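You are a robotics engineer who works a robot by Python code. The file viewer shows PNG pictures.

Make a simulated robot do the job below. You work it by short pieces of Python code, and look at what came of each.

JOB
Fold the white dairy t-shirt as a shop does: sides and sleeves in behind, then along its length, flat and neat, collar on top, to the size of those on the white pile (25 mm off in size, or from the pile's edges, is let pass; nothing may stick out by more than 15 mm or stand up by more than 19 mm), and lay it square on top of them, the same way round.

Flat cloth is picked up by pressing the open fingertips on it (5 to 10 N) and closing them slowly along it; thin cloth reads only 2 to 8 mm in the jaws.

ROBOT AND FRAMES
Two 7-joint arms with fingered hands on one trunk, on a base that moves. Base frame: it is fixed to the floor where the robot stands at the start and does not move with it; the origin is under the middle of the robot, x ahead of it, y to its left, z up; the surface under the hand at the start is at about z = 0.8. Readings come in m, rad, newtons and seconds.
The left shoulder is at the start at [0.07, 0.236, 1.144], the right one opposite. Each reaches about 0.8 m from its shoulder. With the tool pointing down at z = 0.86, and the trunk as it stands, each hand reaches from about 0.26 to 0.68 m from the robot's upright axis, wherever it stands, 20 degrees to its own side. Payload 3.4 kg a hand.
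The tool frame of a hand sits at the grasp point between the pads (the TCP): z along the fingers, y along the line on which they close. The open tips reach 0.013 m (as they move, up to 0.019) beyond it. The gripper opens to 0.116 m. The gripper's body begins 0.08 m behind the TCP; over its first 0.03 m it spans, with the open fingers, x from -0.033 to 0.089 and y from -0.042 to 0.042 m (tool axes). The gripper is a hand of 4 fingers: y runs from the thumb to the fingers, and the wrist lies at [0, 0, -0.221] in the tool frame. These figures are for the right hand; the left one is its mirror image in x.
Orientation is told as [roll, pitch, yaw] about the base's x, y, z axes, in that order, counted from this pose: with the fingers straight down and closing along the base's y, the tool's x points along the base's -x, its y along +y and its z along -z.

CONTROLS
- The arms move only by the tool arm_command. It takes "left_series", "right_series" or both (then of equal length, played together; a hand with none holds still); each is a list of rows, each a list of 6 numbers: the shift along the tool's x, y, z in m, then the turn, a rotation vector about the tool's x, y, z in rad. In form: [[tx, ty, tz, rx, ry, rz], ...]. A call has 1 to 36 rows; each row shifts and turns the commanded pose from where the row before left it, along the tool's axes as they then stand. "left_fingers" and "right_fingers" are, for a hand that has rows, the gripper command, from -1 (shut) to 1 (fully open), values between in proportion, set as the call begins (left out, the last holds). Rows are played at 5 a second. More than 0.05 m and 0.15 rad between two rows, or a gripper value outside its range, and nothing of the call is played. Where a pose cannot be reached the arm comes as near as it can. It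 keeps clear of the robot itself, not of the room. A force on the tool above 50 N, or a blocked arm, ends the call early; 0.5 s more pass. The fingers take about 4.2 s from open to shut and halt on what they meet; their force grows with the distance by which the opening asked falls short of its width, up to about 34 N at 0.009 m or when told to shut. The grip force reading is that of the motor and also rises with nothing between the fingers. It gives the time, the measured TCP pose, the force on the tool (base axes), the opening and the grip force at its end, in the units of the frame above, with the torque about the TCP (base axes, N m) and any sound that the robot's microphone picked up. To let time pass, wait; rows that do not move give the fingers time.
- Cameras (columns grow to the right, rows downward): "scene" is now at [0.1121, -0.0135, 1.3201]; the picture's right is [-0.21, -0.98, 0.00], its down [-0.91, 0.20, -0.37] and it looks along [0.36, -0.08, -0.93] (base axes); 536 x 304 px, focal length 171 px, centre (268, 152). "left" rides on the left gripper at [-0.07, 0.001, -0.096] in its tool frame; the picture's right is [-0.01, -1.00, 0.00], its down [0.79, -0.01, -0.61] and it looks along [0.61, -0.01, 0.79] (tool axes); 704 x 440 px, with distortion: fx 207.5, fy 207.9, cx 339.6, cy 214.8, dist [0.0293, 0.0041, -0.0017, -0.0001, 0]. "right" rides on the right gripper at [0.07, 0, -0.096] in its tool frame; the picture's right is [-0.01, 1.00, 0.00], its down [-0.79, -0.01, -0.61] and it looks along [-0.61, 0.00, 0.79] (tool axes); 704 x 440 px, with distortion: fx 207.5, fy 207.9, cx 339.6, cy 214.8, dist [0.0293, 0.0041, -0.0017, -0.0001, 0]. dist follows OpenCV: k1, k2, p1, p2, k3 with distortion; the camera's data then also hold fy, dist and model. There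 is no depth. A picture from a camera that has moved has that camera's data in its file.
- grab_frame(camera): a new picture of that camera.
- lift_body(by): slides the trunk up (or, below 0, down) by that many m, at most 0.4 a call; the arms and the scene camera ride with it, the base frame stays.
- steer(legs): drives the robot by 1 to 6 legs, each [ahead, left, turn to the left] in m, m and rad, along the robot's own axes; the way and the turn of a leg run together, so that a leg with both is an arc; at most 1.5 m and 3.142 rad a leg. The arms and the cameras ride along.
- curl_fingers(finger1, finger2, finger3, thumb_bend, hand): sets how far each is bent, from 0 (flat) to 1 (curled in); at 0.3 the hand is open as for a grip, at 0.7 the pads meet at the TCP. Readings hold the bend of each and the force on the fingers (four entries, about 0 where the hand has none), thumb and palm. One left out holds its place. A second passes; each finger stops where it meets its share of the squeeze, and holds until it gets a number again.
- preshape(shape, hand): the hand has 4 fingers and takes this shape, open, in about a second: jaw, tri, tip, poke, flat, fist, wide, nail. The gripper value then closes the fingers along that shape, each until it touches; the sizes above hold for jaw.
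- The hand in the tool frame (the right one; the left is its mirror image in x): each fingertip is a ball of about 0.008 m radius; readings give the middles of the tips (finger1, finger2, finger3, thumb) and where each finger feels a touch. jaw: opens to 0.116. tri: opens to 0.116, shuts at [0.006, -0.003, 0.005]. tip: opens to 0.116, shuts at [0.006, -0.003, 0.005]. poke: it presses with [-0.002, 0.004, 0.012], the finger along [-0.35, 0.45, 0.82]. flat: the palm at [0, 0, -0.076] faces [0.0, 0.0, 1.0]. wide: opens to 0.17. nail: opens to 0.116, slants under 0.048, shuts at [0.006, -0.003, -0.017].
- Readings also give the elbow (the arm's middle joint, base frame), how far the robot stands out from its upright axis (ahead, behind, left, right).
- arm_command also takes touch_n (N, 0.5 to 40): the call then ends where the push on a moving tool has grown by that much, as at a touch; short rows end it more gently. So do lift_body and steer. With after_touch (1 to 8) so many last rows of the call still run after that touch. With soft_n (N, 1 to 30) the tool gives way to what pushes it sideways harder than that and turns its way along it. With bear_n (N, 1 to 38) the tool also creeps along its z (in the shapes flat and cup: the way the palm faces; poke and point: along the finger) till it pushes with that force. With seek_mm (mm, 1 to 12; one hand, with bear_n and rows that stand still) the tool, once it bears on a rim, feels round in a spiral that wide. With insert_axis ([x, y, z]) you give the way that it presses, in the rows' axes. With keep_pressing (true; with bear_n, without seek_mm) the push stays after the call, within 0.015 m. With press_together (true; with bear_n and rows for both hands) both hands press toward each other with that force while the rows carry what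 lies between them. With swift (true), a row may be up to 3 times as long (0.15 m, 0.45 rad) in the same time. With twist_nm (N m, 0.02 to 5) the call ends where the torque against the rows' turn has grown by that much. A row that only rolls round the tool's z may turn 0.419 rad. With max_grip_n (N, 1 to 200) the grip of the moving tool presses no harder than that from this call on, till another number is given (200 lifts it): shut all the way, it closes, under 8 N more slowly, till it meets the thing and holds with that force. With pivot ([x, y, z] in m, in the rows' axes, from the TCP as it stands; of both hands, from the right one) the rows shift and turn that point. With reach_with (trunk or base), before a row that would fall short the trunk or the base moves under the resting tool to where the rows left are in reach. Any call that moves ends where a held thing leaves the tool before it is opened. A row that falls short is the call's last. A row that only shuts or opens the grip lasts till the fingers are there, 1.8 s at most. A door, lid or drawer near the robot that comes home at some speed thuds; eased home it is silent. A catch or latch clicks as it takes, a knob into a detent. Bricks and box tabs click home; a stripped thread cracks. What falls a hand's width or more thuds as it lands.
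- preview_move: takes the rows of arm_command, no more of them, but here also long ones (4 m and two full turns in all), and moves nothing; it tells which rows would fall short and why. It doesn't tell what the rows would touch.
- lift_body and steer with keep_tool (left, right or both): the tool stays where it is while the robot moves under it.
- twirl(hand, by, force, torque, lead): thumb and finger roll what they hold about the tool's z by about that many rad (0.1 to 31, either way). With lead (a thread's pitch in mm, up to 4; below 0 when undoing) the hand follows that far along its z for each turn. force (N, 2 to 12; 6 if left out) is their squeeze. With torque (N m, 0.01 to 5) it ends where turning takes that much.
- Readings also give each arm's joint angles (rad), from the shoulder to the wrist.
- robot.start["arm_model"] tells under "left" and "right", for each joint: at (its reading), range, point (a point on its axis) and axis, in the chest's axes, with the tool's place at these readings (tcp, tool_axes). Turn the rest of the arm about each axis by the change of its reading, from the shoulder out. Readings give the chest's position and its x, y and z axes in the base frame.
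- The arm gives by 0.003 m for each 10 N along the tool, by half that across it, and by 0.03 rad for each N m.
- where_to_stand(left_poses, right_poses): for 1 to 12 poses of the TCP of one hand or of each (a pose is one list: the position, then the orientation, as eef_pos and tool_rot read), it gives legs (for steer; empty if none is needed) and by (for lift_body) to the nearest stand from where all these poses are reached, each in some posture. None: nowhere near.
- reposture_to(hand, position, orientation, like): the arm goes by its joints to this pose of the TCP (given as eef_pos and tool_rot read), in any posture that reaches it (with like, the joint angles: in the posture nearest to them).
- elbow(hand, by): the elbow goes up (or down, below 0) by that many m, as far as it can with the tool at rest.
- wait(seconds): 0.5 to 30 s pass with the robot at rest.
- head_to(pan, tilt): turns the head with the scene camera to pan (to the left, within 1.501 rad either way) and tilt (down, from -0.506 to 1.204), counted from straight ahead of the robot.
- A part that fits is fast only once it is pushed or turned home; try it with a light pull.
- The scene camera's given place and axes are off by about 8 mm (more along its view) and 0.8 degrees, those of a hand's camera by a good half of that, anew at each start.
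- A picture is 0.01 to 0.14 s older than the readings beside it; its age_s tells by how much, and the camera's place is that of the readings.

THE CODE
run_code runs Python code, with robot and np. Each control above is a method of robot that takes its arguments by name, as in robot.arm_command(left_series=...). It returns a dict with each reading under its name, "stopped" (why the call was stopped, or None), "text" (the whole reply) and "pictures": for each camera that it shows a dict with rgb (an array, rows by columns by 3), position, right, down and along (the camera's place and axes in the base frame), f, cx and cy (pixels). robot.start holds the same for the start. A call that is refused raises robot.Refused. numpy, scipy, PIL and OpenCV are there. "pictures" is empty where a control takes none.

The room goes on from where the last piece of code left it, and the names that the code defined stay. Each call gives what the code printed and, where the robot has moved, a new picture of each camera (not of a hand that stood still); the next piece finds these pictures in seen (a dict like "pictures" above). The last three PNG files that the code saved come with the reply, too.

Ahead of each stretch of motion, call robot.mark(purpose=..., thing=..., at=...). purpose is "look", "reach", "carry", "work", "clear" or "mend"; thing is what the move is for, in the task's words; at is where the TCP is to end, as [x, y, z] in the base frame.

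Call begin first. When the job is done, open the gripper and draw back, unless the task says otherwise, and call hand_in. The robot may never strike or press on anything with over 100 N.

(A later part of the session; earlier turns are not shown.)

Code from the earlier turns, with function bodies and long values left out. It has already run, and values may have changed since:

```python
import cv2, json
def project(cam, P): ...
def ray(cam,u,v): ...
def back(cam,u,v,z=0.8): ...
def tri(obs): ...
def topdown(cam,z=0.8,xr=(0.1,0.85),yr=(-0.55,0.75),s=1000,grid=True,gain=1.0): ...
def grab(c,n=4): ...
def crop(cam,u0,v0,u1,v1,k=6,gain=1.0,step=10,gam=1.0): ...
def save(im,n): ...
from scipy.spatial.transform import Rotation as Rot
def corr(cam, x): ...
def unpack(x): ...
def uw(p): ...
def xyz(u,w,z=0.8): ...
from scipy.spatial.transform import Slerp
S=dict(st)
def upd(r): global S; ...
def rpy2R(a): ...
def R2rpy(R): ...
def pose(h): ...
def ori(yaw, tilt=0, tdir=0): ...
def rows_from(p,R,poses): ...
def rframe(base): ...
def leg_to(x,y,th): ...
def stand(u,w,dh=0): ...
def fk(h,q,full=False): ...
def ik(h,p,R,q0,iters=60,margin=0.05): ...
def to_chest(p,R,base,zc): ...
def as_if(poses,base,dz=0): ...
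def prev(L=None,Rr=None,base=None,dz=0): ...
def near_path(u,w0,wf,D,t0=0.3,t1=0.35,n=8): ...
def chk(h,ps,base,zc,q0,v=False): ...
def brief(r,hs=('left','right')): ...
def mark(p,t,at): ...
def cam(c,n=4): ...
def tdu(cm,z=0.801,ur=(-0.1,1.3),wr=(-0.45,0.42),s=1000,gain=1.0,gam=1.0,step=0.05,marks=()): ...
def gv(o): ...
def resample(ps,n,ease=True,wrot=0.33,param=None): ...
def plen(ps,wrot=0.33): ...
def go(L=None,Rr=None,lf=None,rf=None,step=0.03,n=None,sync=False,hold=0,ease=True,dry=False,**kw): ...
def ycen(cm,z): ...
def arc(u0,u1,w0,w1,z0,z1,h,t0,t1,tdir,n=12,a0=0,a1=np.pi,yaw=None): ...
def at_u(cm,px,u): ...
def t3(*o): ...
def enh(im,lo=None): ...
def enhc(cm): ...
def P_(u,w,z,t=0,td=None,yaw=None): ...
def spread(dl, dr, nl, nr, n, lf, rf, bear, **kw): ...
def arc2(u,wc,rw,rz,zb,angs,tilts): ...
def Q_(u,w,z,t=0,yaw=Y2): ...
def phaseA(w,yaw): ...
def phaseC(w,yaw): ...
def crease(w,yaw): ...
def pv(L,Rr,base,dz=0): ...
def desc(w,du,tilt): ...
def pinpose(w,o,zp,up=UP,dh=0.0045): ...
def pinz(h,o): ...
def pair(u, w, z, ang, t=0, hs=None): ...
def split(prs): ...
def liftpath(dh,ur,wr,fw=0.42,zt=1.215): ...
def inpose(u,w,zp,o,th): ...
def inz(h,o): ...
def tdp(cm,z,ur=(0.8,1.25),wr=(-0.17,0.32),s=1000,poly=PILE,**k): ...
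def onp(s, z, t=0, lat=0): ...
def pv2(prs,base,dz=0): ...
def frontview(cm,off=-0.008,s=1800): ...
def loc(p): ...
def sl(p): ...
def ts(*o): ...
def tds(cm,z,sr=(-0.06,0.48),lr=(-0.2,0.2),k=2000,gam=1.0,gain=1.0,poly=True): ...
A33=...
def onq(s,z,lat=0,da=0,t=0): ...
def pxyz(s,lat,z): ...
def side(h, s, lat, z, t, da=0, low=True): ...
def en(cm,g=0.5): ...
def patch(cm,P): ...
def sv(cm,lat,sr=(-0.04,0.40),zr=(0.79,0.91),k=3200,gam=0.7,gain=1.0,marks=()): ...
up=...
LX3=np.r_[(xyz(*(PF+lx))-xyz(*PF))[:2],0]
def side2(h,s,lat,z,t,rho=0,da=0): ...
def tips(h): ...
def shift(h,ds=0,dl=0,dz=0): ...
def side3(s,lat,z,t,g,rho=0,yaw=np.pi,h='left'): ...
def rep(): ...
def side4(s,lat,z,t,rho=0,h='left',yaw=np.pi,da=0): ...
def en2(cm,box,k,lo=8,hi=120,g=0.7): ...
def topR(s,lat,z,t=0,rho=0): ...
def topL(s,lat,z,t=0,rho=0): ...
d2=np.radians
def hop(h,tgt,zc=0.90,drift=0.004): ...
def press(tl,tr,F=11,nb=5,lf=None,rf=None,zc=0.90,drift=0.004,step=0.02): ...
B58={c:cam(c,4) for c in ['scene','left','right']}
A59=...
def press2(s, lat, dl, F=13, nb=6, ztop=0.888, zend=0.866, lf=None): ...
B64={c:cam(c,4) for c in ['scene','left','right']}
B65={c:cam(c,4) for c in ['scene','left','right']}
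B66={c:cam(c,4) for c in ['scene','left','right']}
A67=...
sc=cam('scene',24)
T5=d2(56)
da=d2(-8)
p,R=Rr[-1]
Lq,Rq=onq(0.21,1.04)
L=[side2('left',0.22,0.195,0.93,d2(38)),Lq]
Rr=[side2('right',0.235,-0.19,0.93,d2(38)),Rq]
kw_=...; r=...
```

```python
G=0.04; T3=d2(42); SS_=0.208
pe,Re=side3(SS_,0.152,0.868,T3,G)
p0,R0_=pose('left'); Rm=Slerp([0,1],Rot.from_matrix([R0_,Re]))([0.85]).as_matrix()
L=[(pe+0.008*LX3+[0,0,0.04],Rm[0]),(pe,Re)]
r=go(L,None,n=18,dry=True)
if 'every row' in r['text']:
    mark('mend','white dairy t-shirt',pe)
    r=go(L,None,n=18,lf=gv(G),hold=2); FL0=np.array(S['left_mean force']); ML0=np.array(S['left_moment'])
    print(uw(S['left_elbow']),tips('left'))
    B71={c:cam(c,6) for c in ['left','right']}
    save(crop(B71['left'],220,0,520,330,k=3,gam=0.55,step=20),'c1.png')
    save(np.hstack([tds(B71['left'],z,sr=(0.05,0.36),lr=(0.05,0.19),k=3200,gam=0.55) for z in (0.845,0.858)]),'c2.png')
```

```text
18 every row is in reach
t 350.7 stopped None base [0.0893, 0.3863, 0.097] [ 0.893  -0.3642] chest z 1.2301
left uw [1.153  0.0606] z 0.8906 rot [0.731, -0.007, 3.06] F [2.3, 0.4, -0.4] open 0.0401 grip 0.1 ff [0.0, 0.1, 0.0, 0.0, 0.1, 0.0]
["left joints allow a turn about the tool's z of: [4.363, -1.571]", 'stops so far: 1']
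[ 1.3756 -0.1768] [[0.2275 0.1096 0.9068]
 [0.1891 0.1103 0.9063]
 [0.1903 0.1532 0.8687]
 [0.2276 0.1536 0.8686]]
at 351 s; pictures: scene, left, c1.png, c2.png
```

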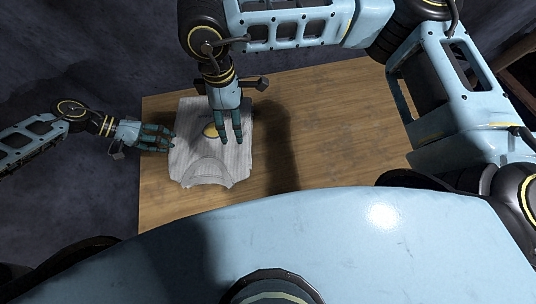

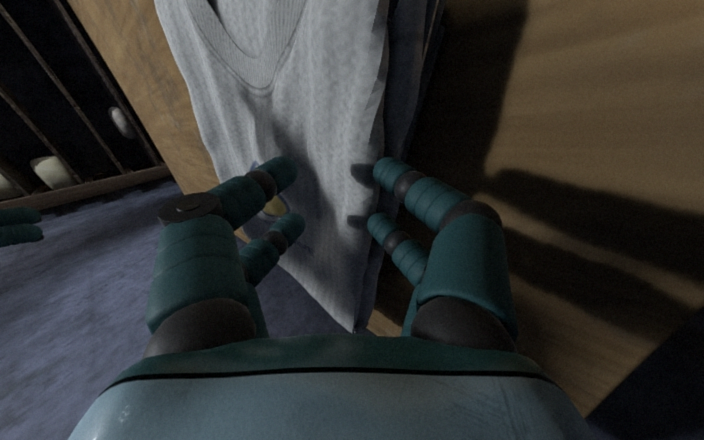

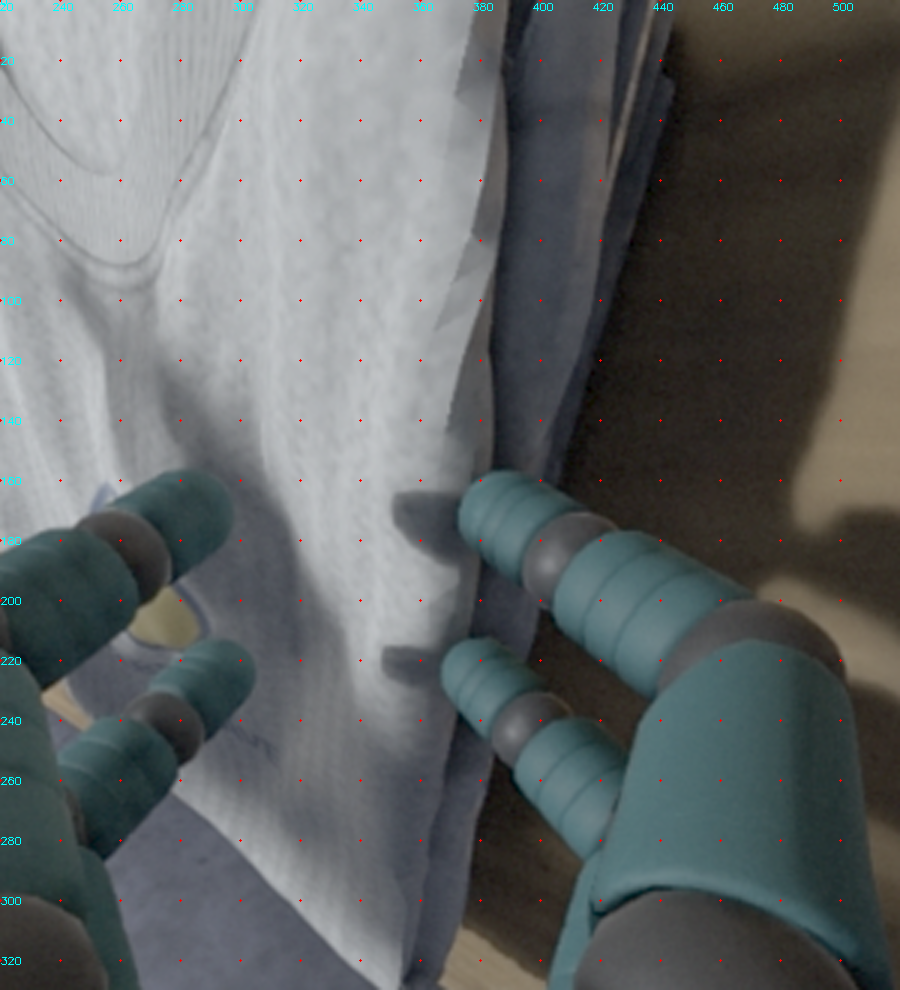

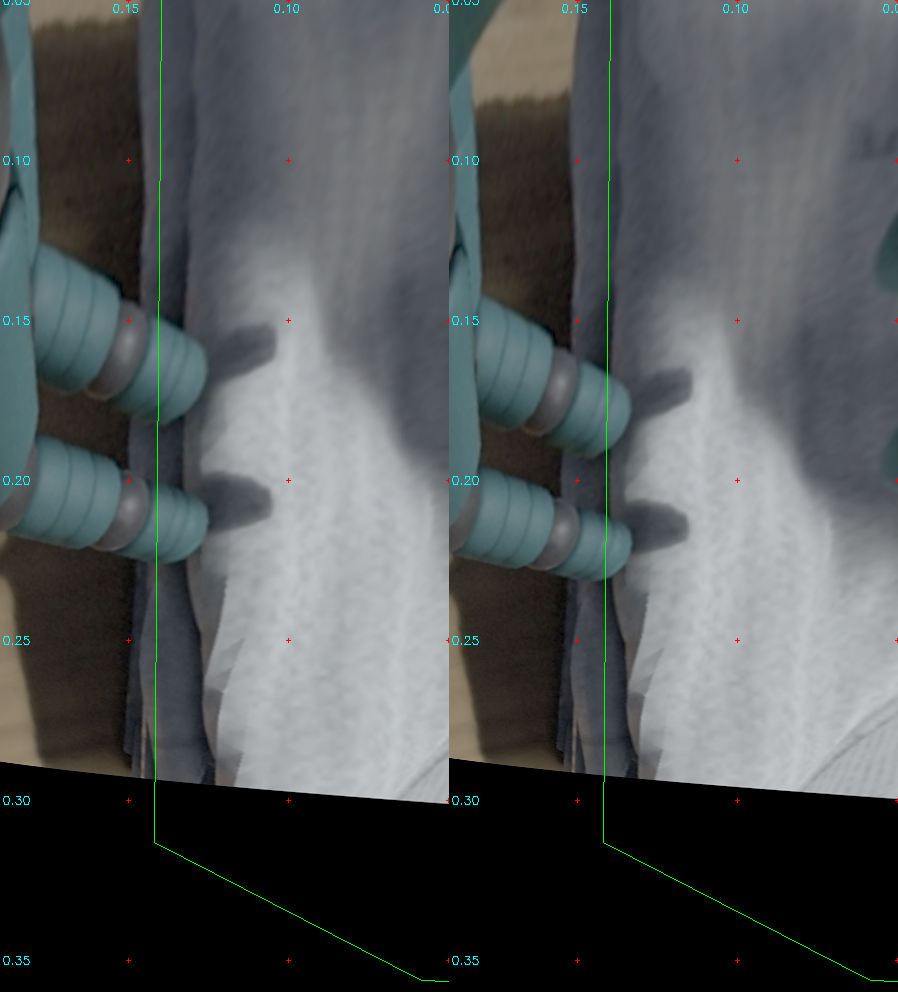

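```python
print(tips('left'))
```

```text
[[0.2275 0.1096 0.9068]
 [0.1891 0.1103 0.9063]
 [0.1903 0.1532 0.8687]
 [0.2276 0.1536 0.8686]]
at 351 s; pictures: none, as the robot has not moved
```

```python
C72={c:cam(c) for c in ('scene','left','right')}
save(up(C72['left']['rgb'],2),'a.png') if False else None
```

```text
at 351 s; pictures: none, as the robot has not moved
```

```python
C72={c:cam(c) for c in ('scene','left','right')}
save(cv2.resize(en(C72['left'],0.7),None,fx=2,fy=2,interpolation=cv2.INTER_CUBIC),'a.png')
save(tds(C72['right'],0.855,sr=(-0.06,0.44),lr=(-0.2,0.2),k=2000,gam=0.9),'b.png')
save(cv2.resize(C72['scene']['rgb'],None,fx=2.5,fy=2.5,interpolation=cv2.INTER_CUBIC),'c.png')
print(pose('left'),pose('right'))
```

```text
(array([0.4796, 0.6957, 0.8906]), array([[ 0.9966, -0.056 , -0.0596],
       [-0.0815, -0.7424, -0.665 ],
       [-0.007 ,  0.6676, -0.7445]])) (array([0.4578, 0.4489, 1.04  ]), array([[-0.0817, -0.9967, -0.0014],
       [-0.9966,  0.0817,  0.0071],
       [-0.007 ,  0.002 , -1.    ]]))
at 351 s; pictures: a.png, b.png, c.png
```

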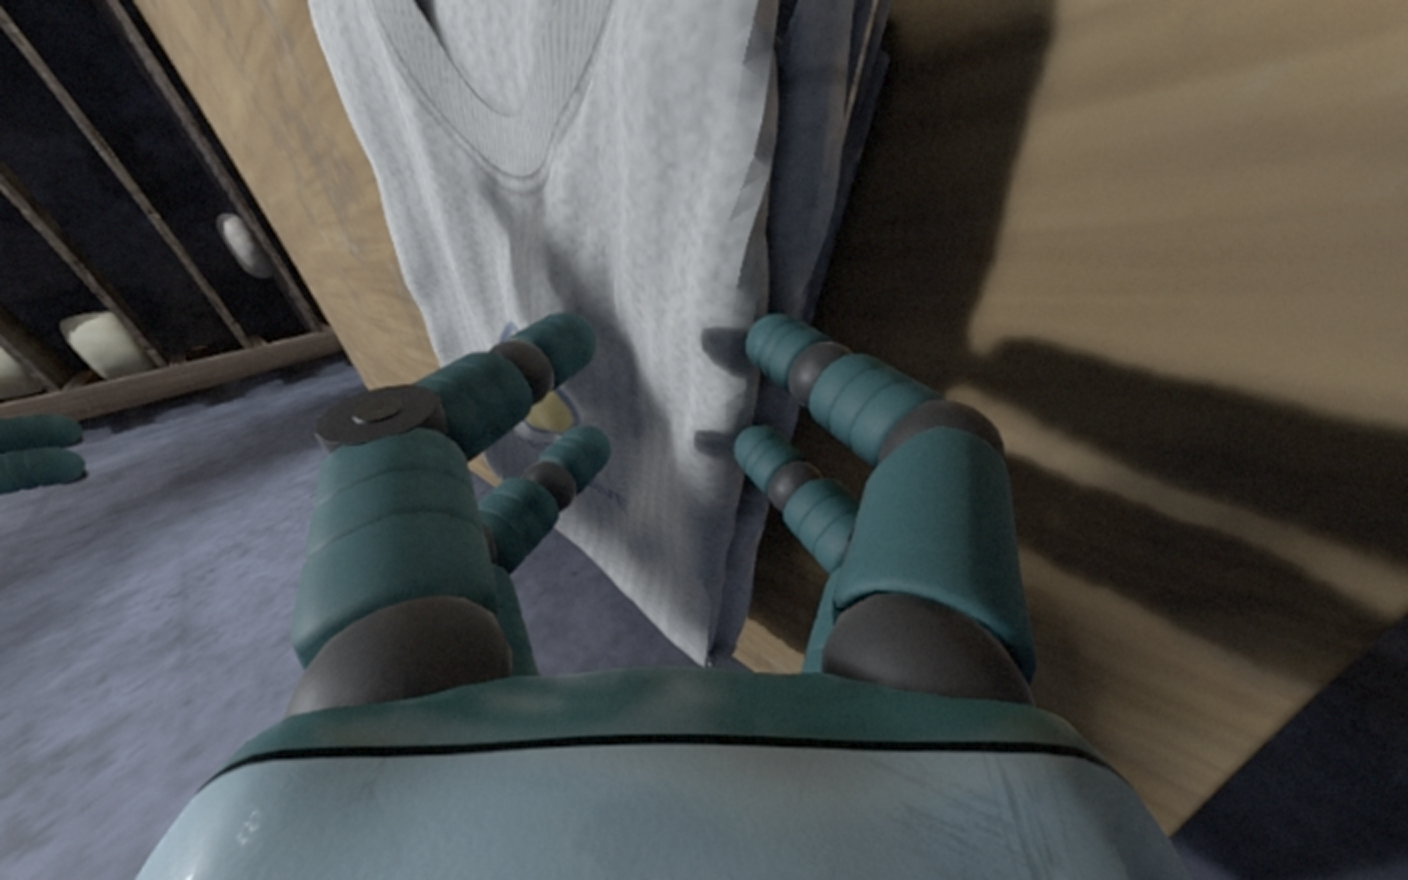

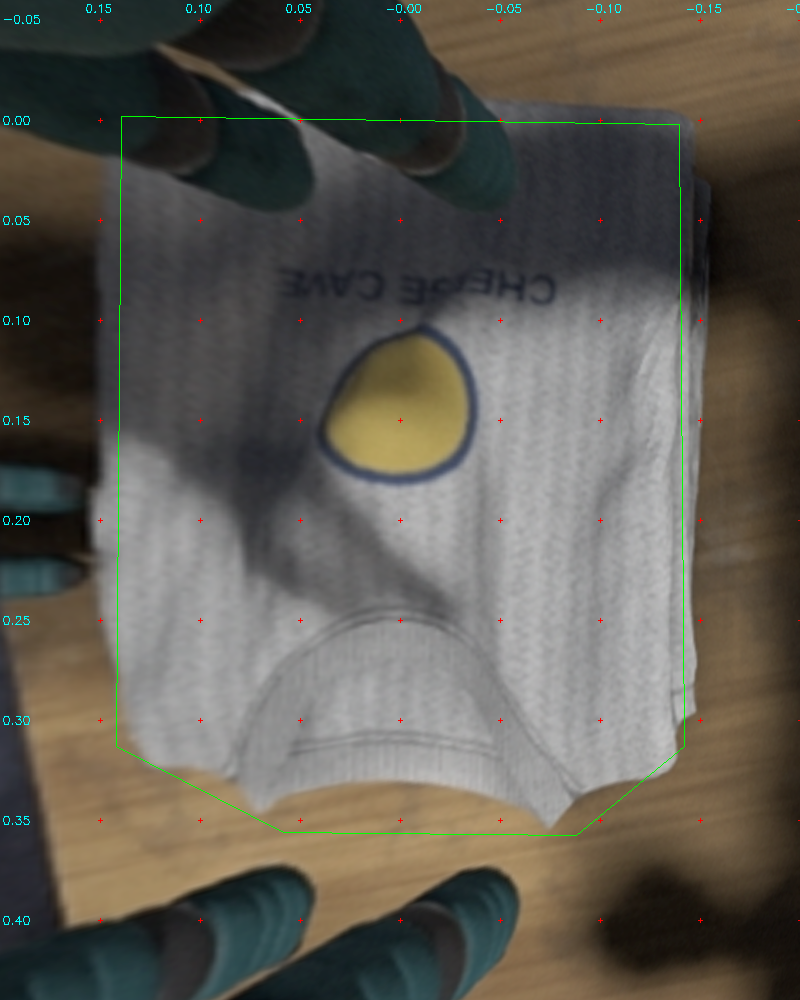

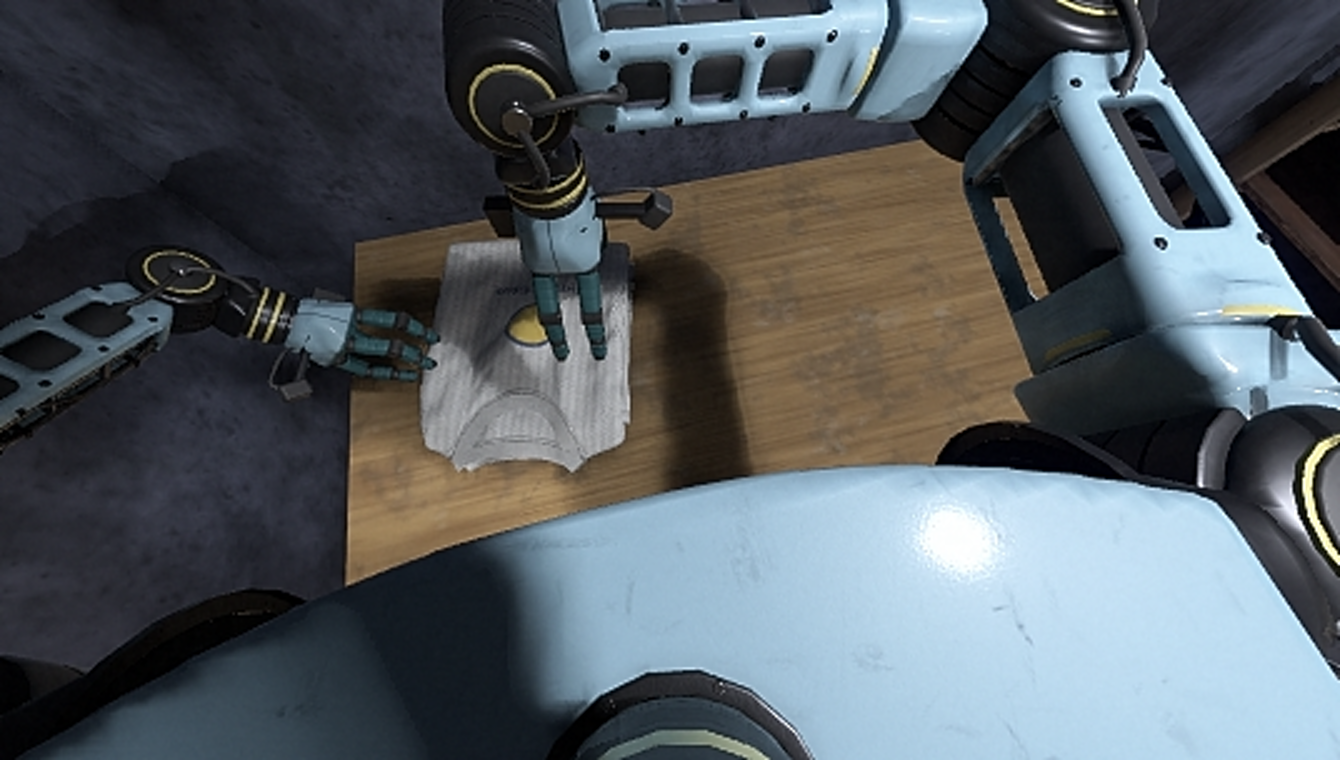

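```python
print(T3,G)
r=go([side3(0.208,0.148,0.852,T3,G),side3(0.208,0.140,0.8495,T3,G)],dry=True,n=6)
save(crop(C72['left'],320,60,460,300,k=5,gam=0.55,step=20),'a.png')
```

```text
0.7330382858376184 0.04
6 every row is in reach
at 351 s; pictures: scene, a.png
```

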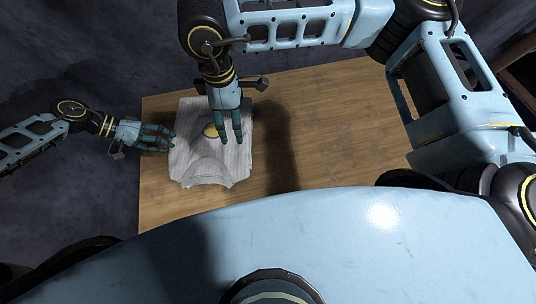

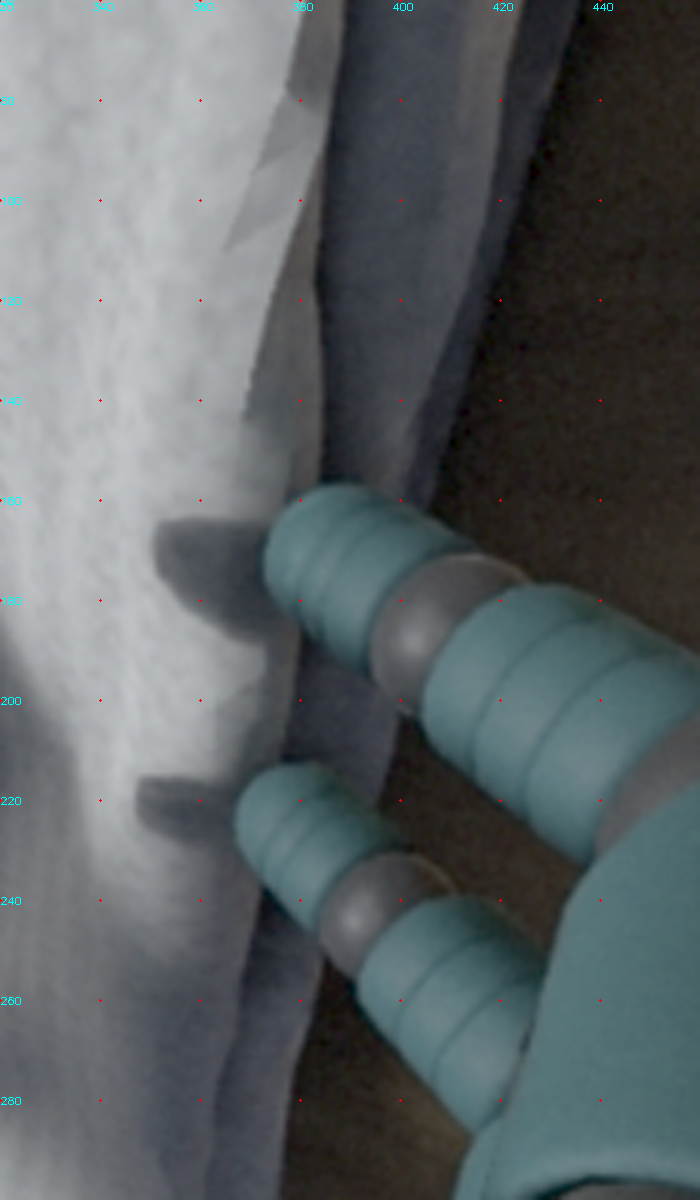

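```python
tg=side3(0.208,0.141,0.8495,T3,G)
mark('work','white dairy t-shirt',tg[0])
r=go([side3(0.208,0.150,0.854,T3,G),tg],n=6,hold=3,touch_n=12)
rep(); print(tips('left'))
C73={c:cam(c) for c in ('left','right')}
save(crop(C73['left'],300,40,480,300,k=5,gam=0.55,step=20),'a.png')
save(tds(C73['right'],0.855,sr=(-0.06,0.44),lr=(-0.2,0.2),k=2000,gam=0.9),'b.png')
```

```text
t 352.7 stopped None base [0.0893, 0.3863, 0.097] [ 0.893  -0.3642] chest z 1.2301
left uw [1.1417 0.059 ] z 0.8719 rot [0.731, 0.0, 3.06] F [2.5, 1.1, 0.3] open 0.0401 grip 0.1 ff [0.0, 0.0, 0.0, 0.1, 0.0, 0.1]
["left joints allow a turn about the tool's z of: [4.363, -1.92]", 'stops so far: 1']
dF L [0.  0.6 0.7] dM [ 0.01  0.03 -0.02] | dF R [-0.2 -0.5 -0.1] dM [ 0.04  0.02 -0.01]
[[0.2269 0.0982 0.888 ]
 [0.1885 0.099  0.8877]
 [0.1895 0.1419 0.8502]
 [0.2268 0.1422 0.8498]]
at 353 s; pictures: scene, left, a.png, b.png
```

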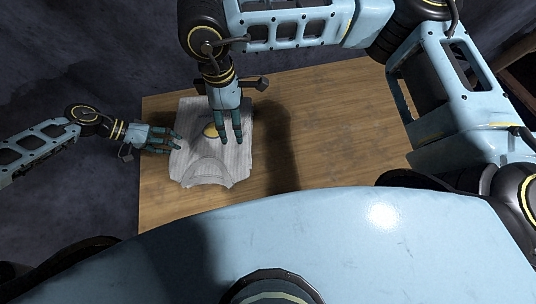

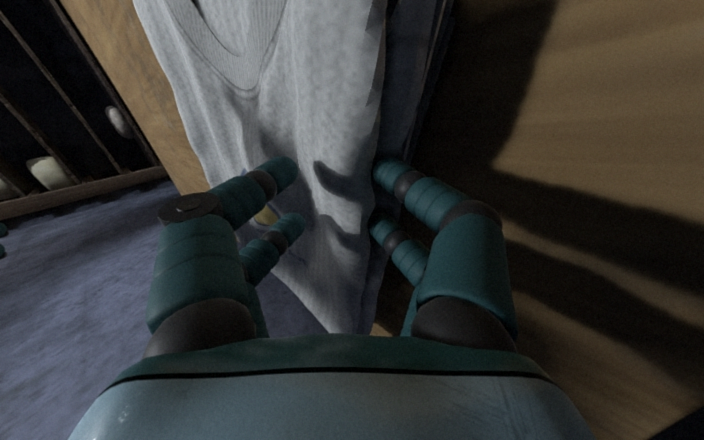

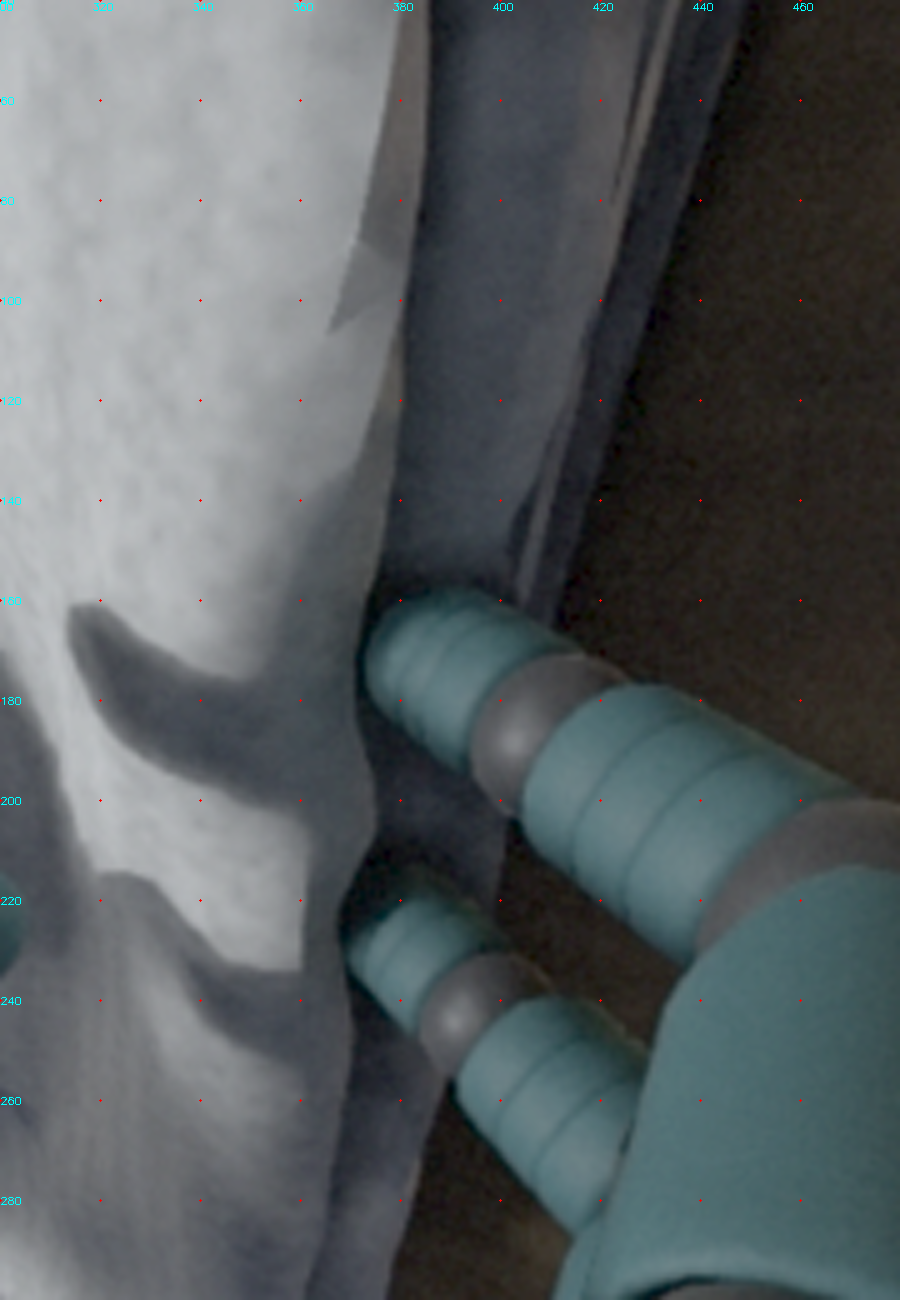

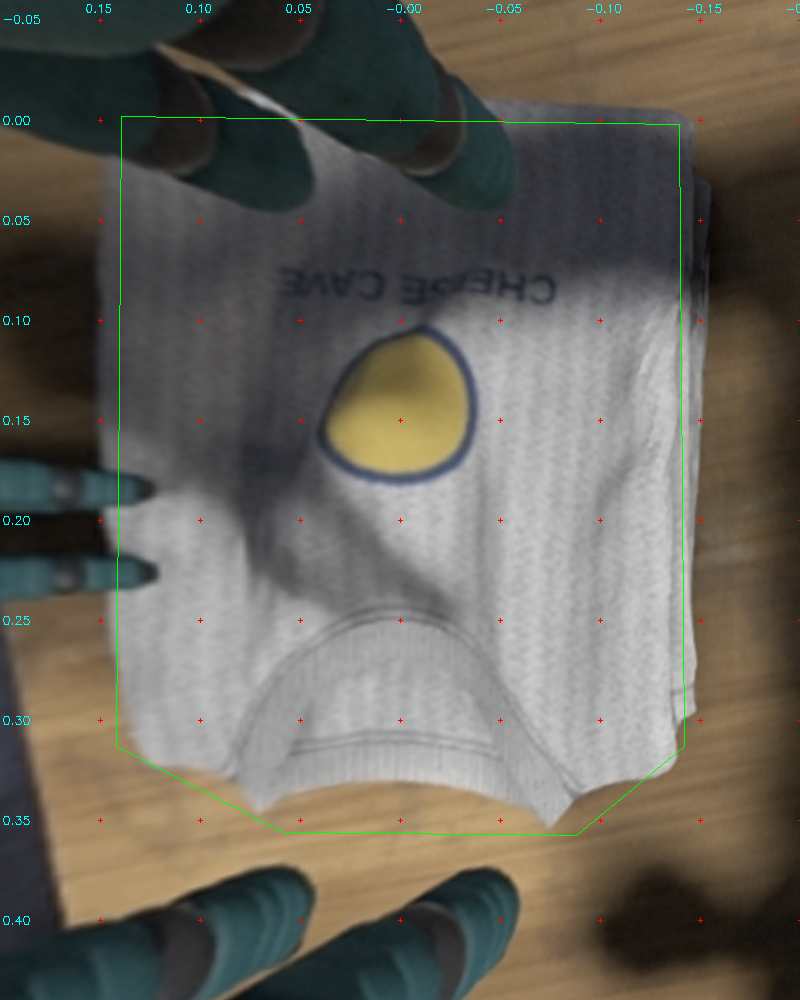

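```python
tg=side3(0.208,0.127,0.8495,T3,G)
mark('work','white dairy t-shirt',tg[0])
r=go([side3(0.208,0.139,0.8478,T3,G),side3(0.208,0.134,0.8482,T3,G),tg],n=7,hold=3,touch_n=12)
rep(); print(tips('left'))
C74={c:cam(c) for c in ('left','right')}
save(crop(C74['left'],280,40,480,320,k=5,gam=0.55,step=20),'a.png')
save(tds(C74['right'],0.855,sr=(-0.06,0.44),lr=(-0.2,0.2),k=2000,gam=0.9),'b.png')
```

```text
t 354.9 stopped None base [0.0893, 0.3863, 0.097] [ 0.893  -0.3642] chest z 1.2301
left uw [1.1286 0.057 ] z 0.8721 rot [0.731, 0.002, 3.06] F [2.4, 1.2, 0.2] open 0.0403 grip 0.0 ff [0.0, 0.1, 0.0, 0.0, 0.0, 0.0]
["left joints allow a turn about the tool's z of: [4.538, -1.571]", 'stops so far: 1']
dF L [0.2 0.8 0.7] dM [-0.03  0.02  0.  ] | dF R [-0.2 -0.4 -0.1] dM [0.04 0.   0.  ]
[[0.2263 0.0849 0.8881]
 [0.1879 0.0857 0.8879]
 [0.1882 0.128  0.8502]
 [0.2263 0.1284 0.8494]]
at 356 s; pictures: scene, left, a.png, b.png
```

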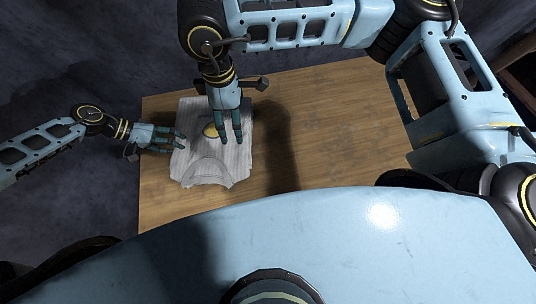

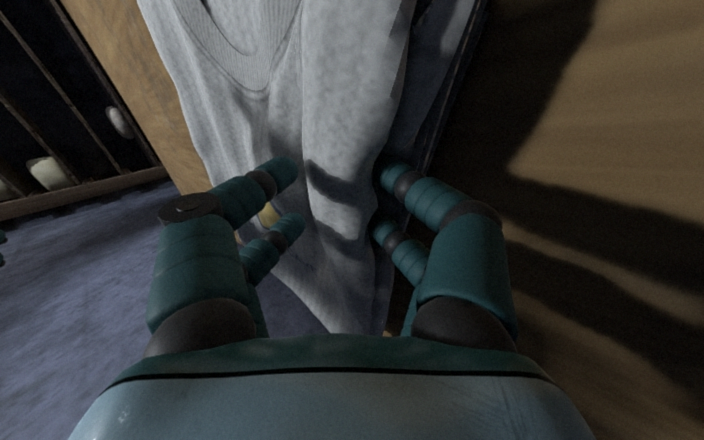

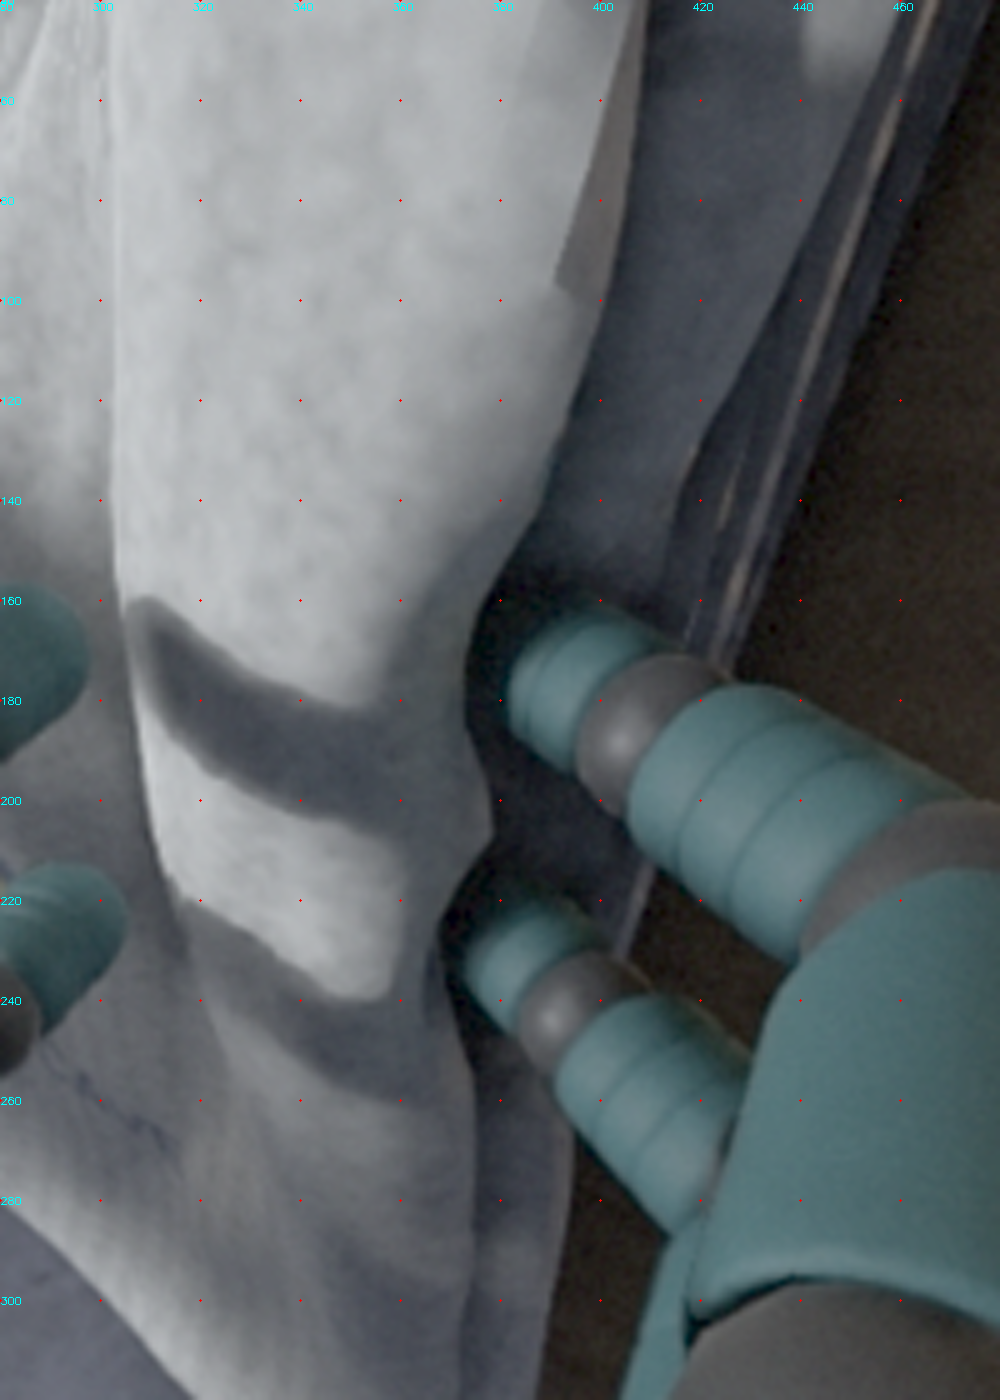

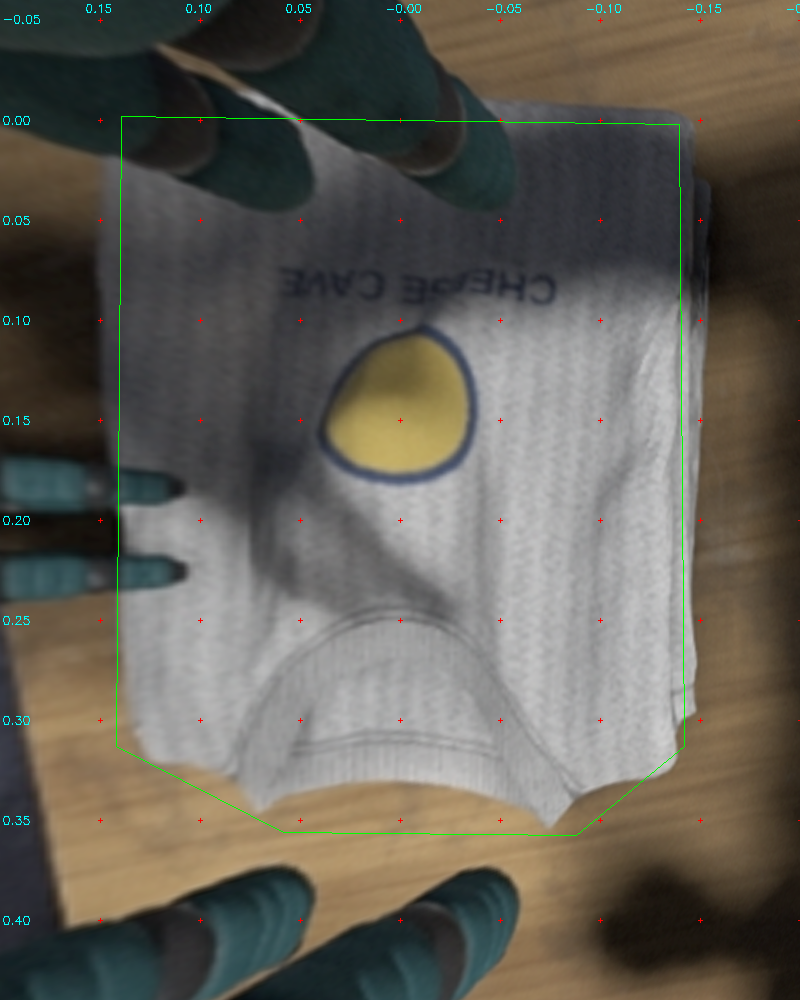

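```python
def bs(cm,u,v,z):
    return np.round(sl(back(cm,u,v,z)),4)
try:
    for nm,cm,pts in (('72',C72['left'],[(423,60),(418,110),(407,140),(399,205),(386,250),(379,290)]),('74',C74['left'],[(458,42),(440,85),(423,122),(416,142),(403,222),(394,268),(388,315)])):
        print(nm,sl(cm['position']))
        for z in (0.842,0.847):
            print(z,[tuple(bs(cm,u,v,z)[:2]) for u,v in pts])
except Exception as e: print(e)
save(np.hstack([tds(C72['left'],0.844,sr=(0.0,0.36),lr=(0.08,0.18),k=3500,gam=0.5),tds(C73['left'],0.844,sr=(0.0,0.36),lr=(0.08,0.18),k=3500,gam=0.5),tds(C74['left'],0.844,sr=(0.0,0.36),lr=(0.08,0.18),k=3500,gam=0.5)]),'a.png')
```

```text
72 [0.2764 0.1974 0.9631]
0.842 [(np.float64(0.2743), np.float64(0.1435)), (np.float64(0.2534), np.float64(0.1466)), (np.float64(0.2371), np.float64(0.1441)), (np.float64(0.1923), np.float64(0.1482)), (np.float64(0.1441), np.float64(0.1456)), (np.float64(0.0861), np.float64(0.1471))]
0.847 [(np.float64(0.2744), np.float64(0.1457)), (np.float64(0.2543), np.float64(0.1487)), (np.float64(0.2387), np.float64(0.1463)), (np.float64(0.1958), np.float64(0.1502)), (np.float64(0.1495), np.float64(0.1478)), (np.float64(0.094), np.float64(0.1491))]
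74 [0.2755 0.1727 0.9438]
0.842 [(np.float64(0.2779), np.float64(0.1389)), (np.float64(0.2651), np.float64(0.1367)), (np.float64(0.2508), np.float64(0.1335)), (np.float64(0.2415), np.float64(0.1325)), (np.float64(0.1929), np.float64(0.136)), (np.float64(0.1494), np.float64(0.1377)), (np.float64(0.0868), np.float64(0.143))]
0.847 [(np.float64(0.2778), np.float64(0.1406)), (np.float64(0.2656), np.float64(0.1385)), (np.float64(0.252), np.float64(0.1354)), (np.float64(0.2432), np.float64(0.1344)), (np.float64(0.197), np.float64(0.1378)), (np.float64(0.1556), np.float64(0.1395)), (np.float64(0.0961), np.float64(0.1445))]
at 356 s; pictures: a.png
```

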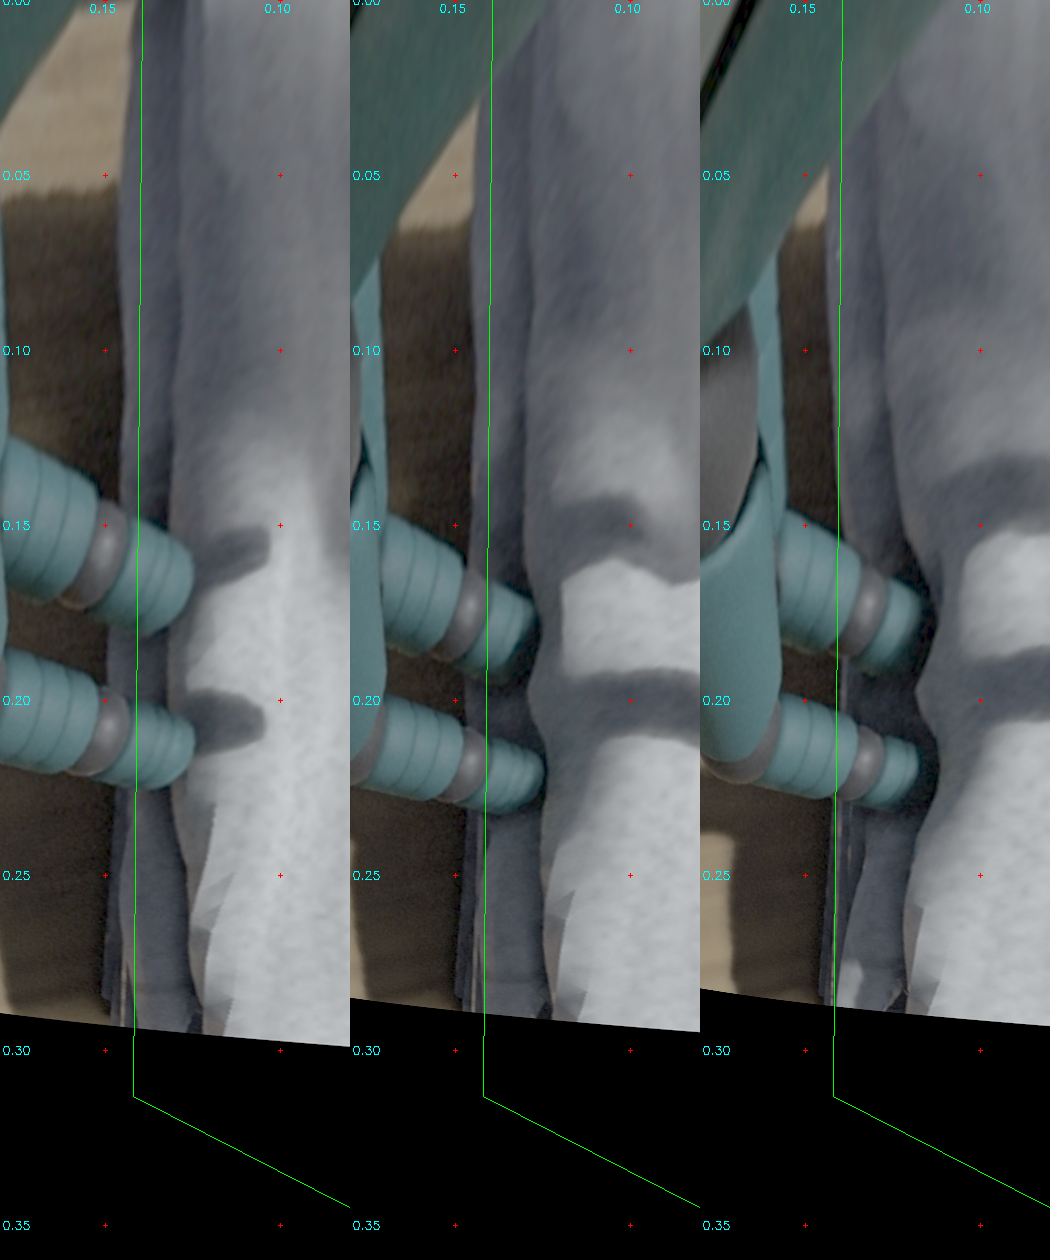

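```python
tg=side4(0.207,0.116,0.864,T3)
mark('reach','white dairy t-shirt',tg[0])
r=go([tg],lf=-1,n=6,hold=4,max_grip_n=8)
rep(); print(tips('left'))
C75={c:cam(c) for c in ('left','right')}
save(crop(C75['left'],260,40,460,320,k=5,gam=0.55,step=20),'a.png')
save(tds(C75['right'],0.855,sr=(-0.06,0.44),lr=(-0.2,0.2),k=2000,gam=0.9),'b.png')
```

```text
t 358.1 stopped None base [0.0893, 0.3863, 0.097] [ 0.893  -0.3642] chest z 1.2301
left uw [1.1372 0.0591] z 0.8681 rot [0.733, 0.002, 3.06] F [1.9, -0.1, -0.2] open 0.0 grip 8.1 ff [0.1, 0.1, 0.1, 0.0, 0.1, 0.0]
["left joints allow a turn about the tool's z of: [4.363, -1.92]", 'stops so far: 1']
dF L [-0.4 -0.6  0.4] dM [-0.02 -0.06  0.06] | dF R [-0.2 -0.4 -0.1] dM [ 0.01  0.02 -0.01]
[[0.2255 0.1059 0.8697]
 [0.1879 0.1082 0.8701]
 [0.1869 0.1216 0.8571]
 [0.2263 0.1209 0.8587]]
at 358 s; pictures: scene, left, a.png, b.png
```

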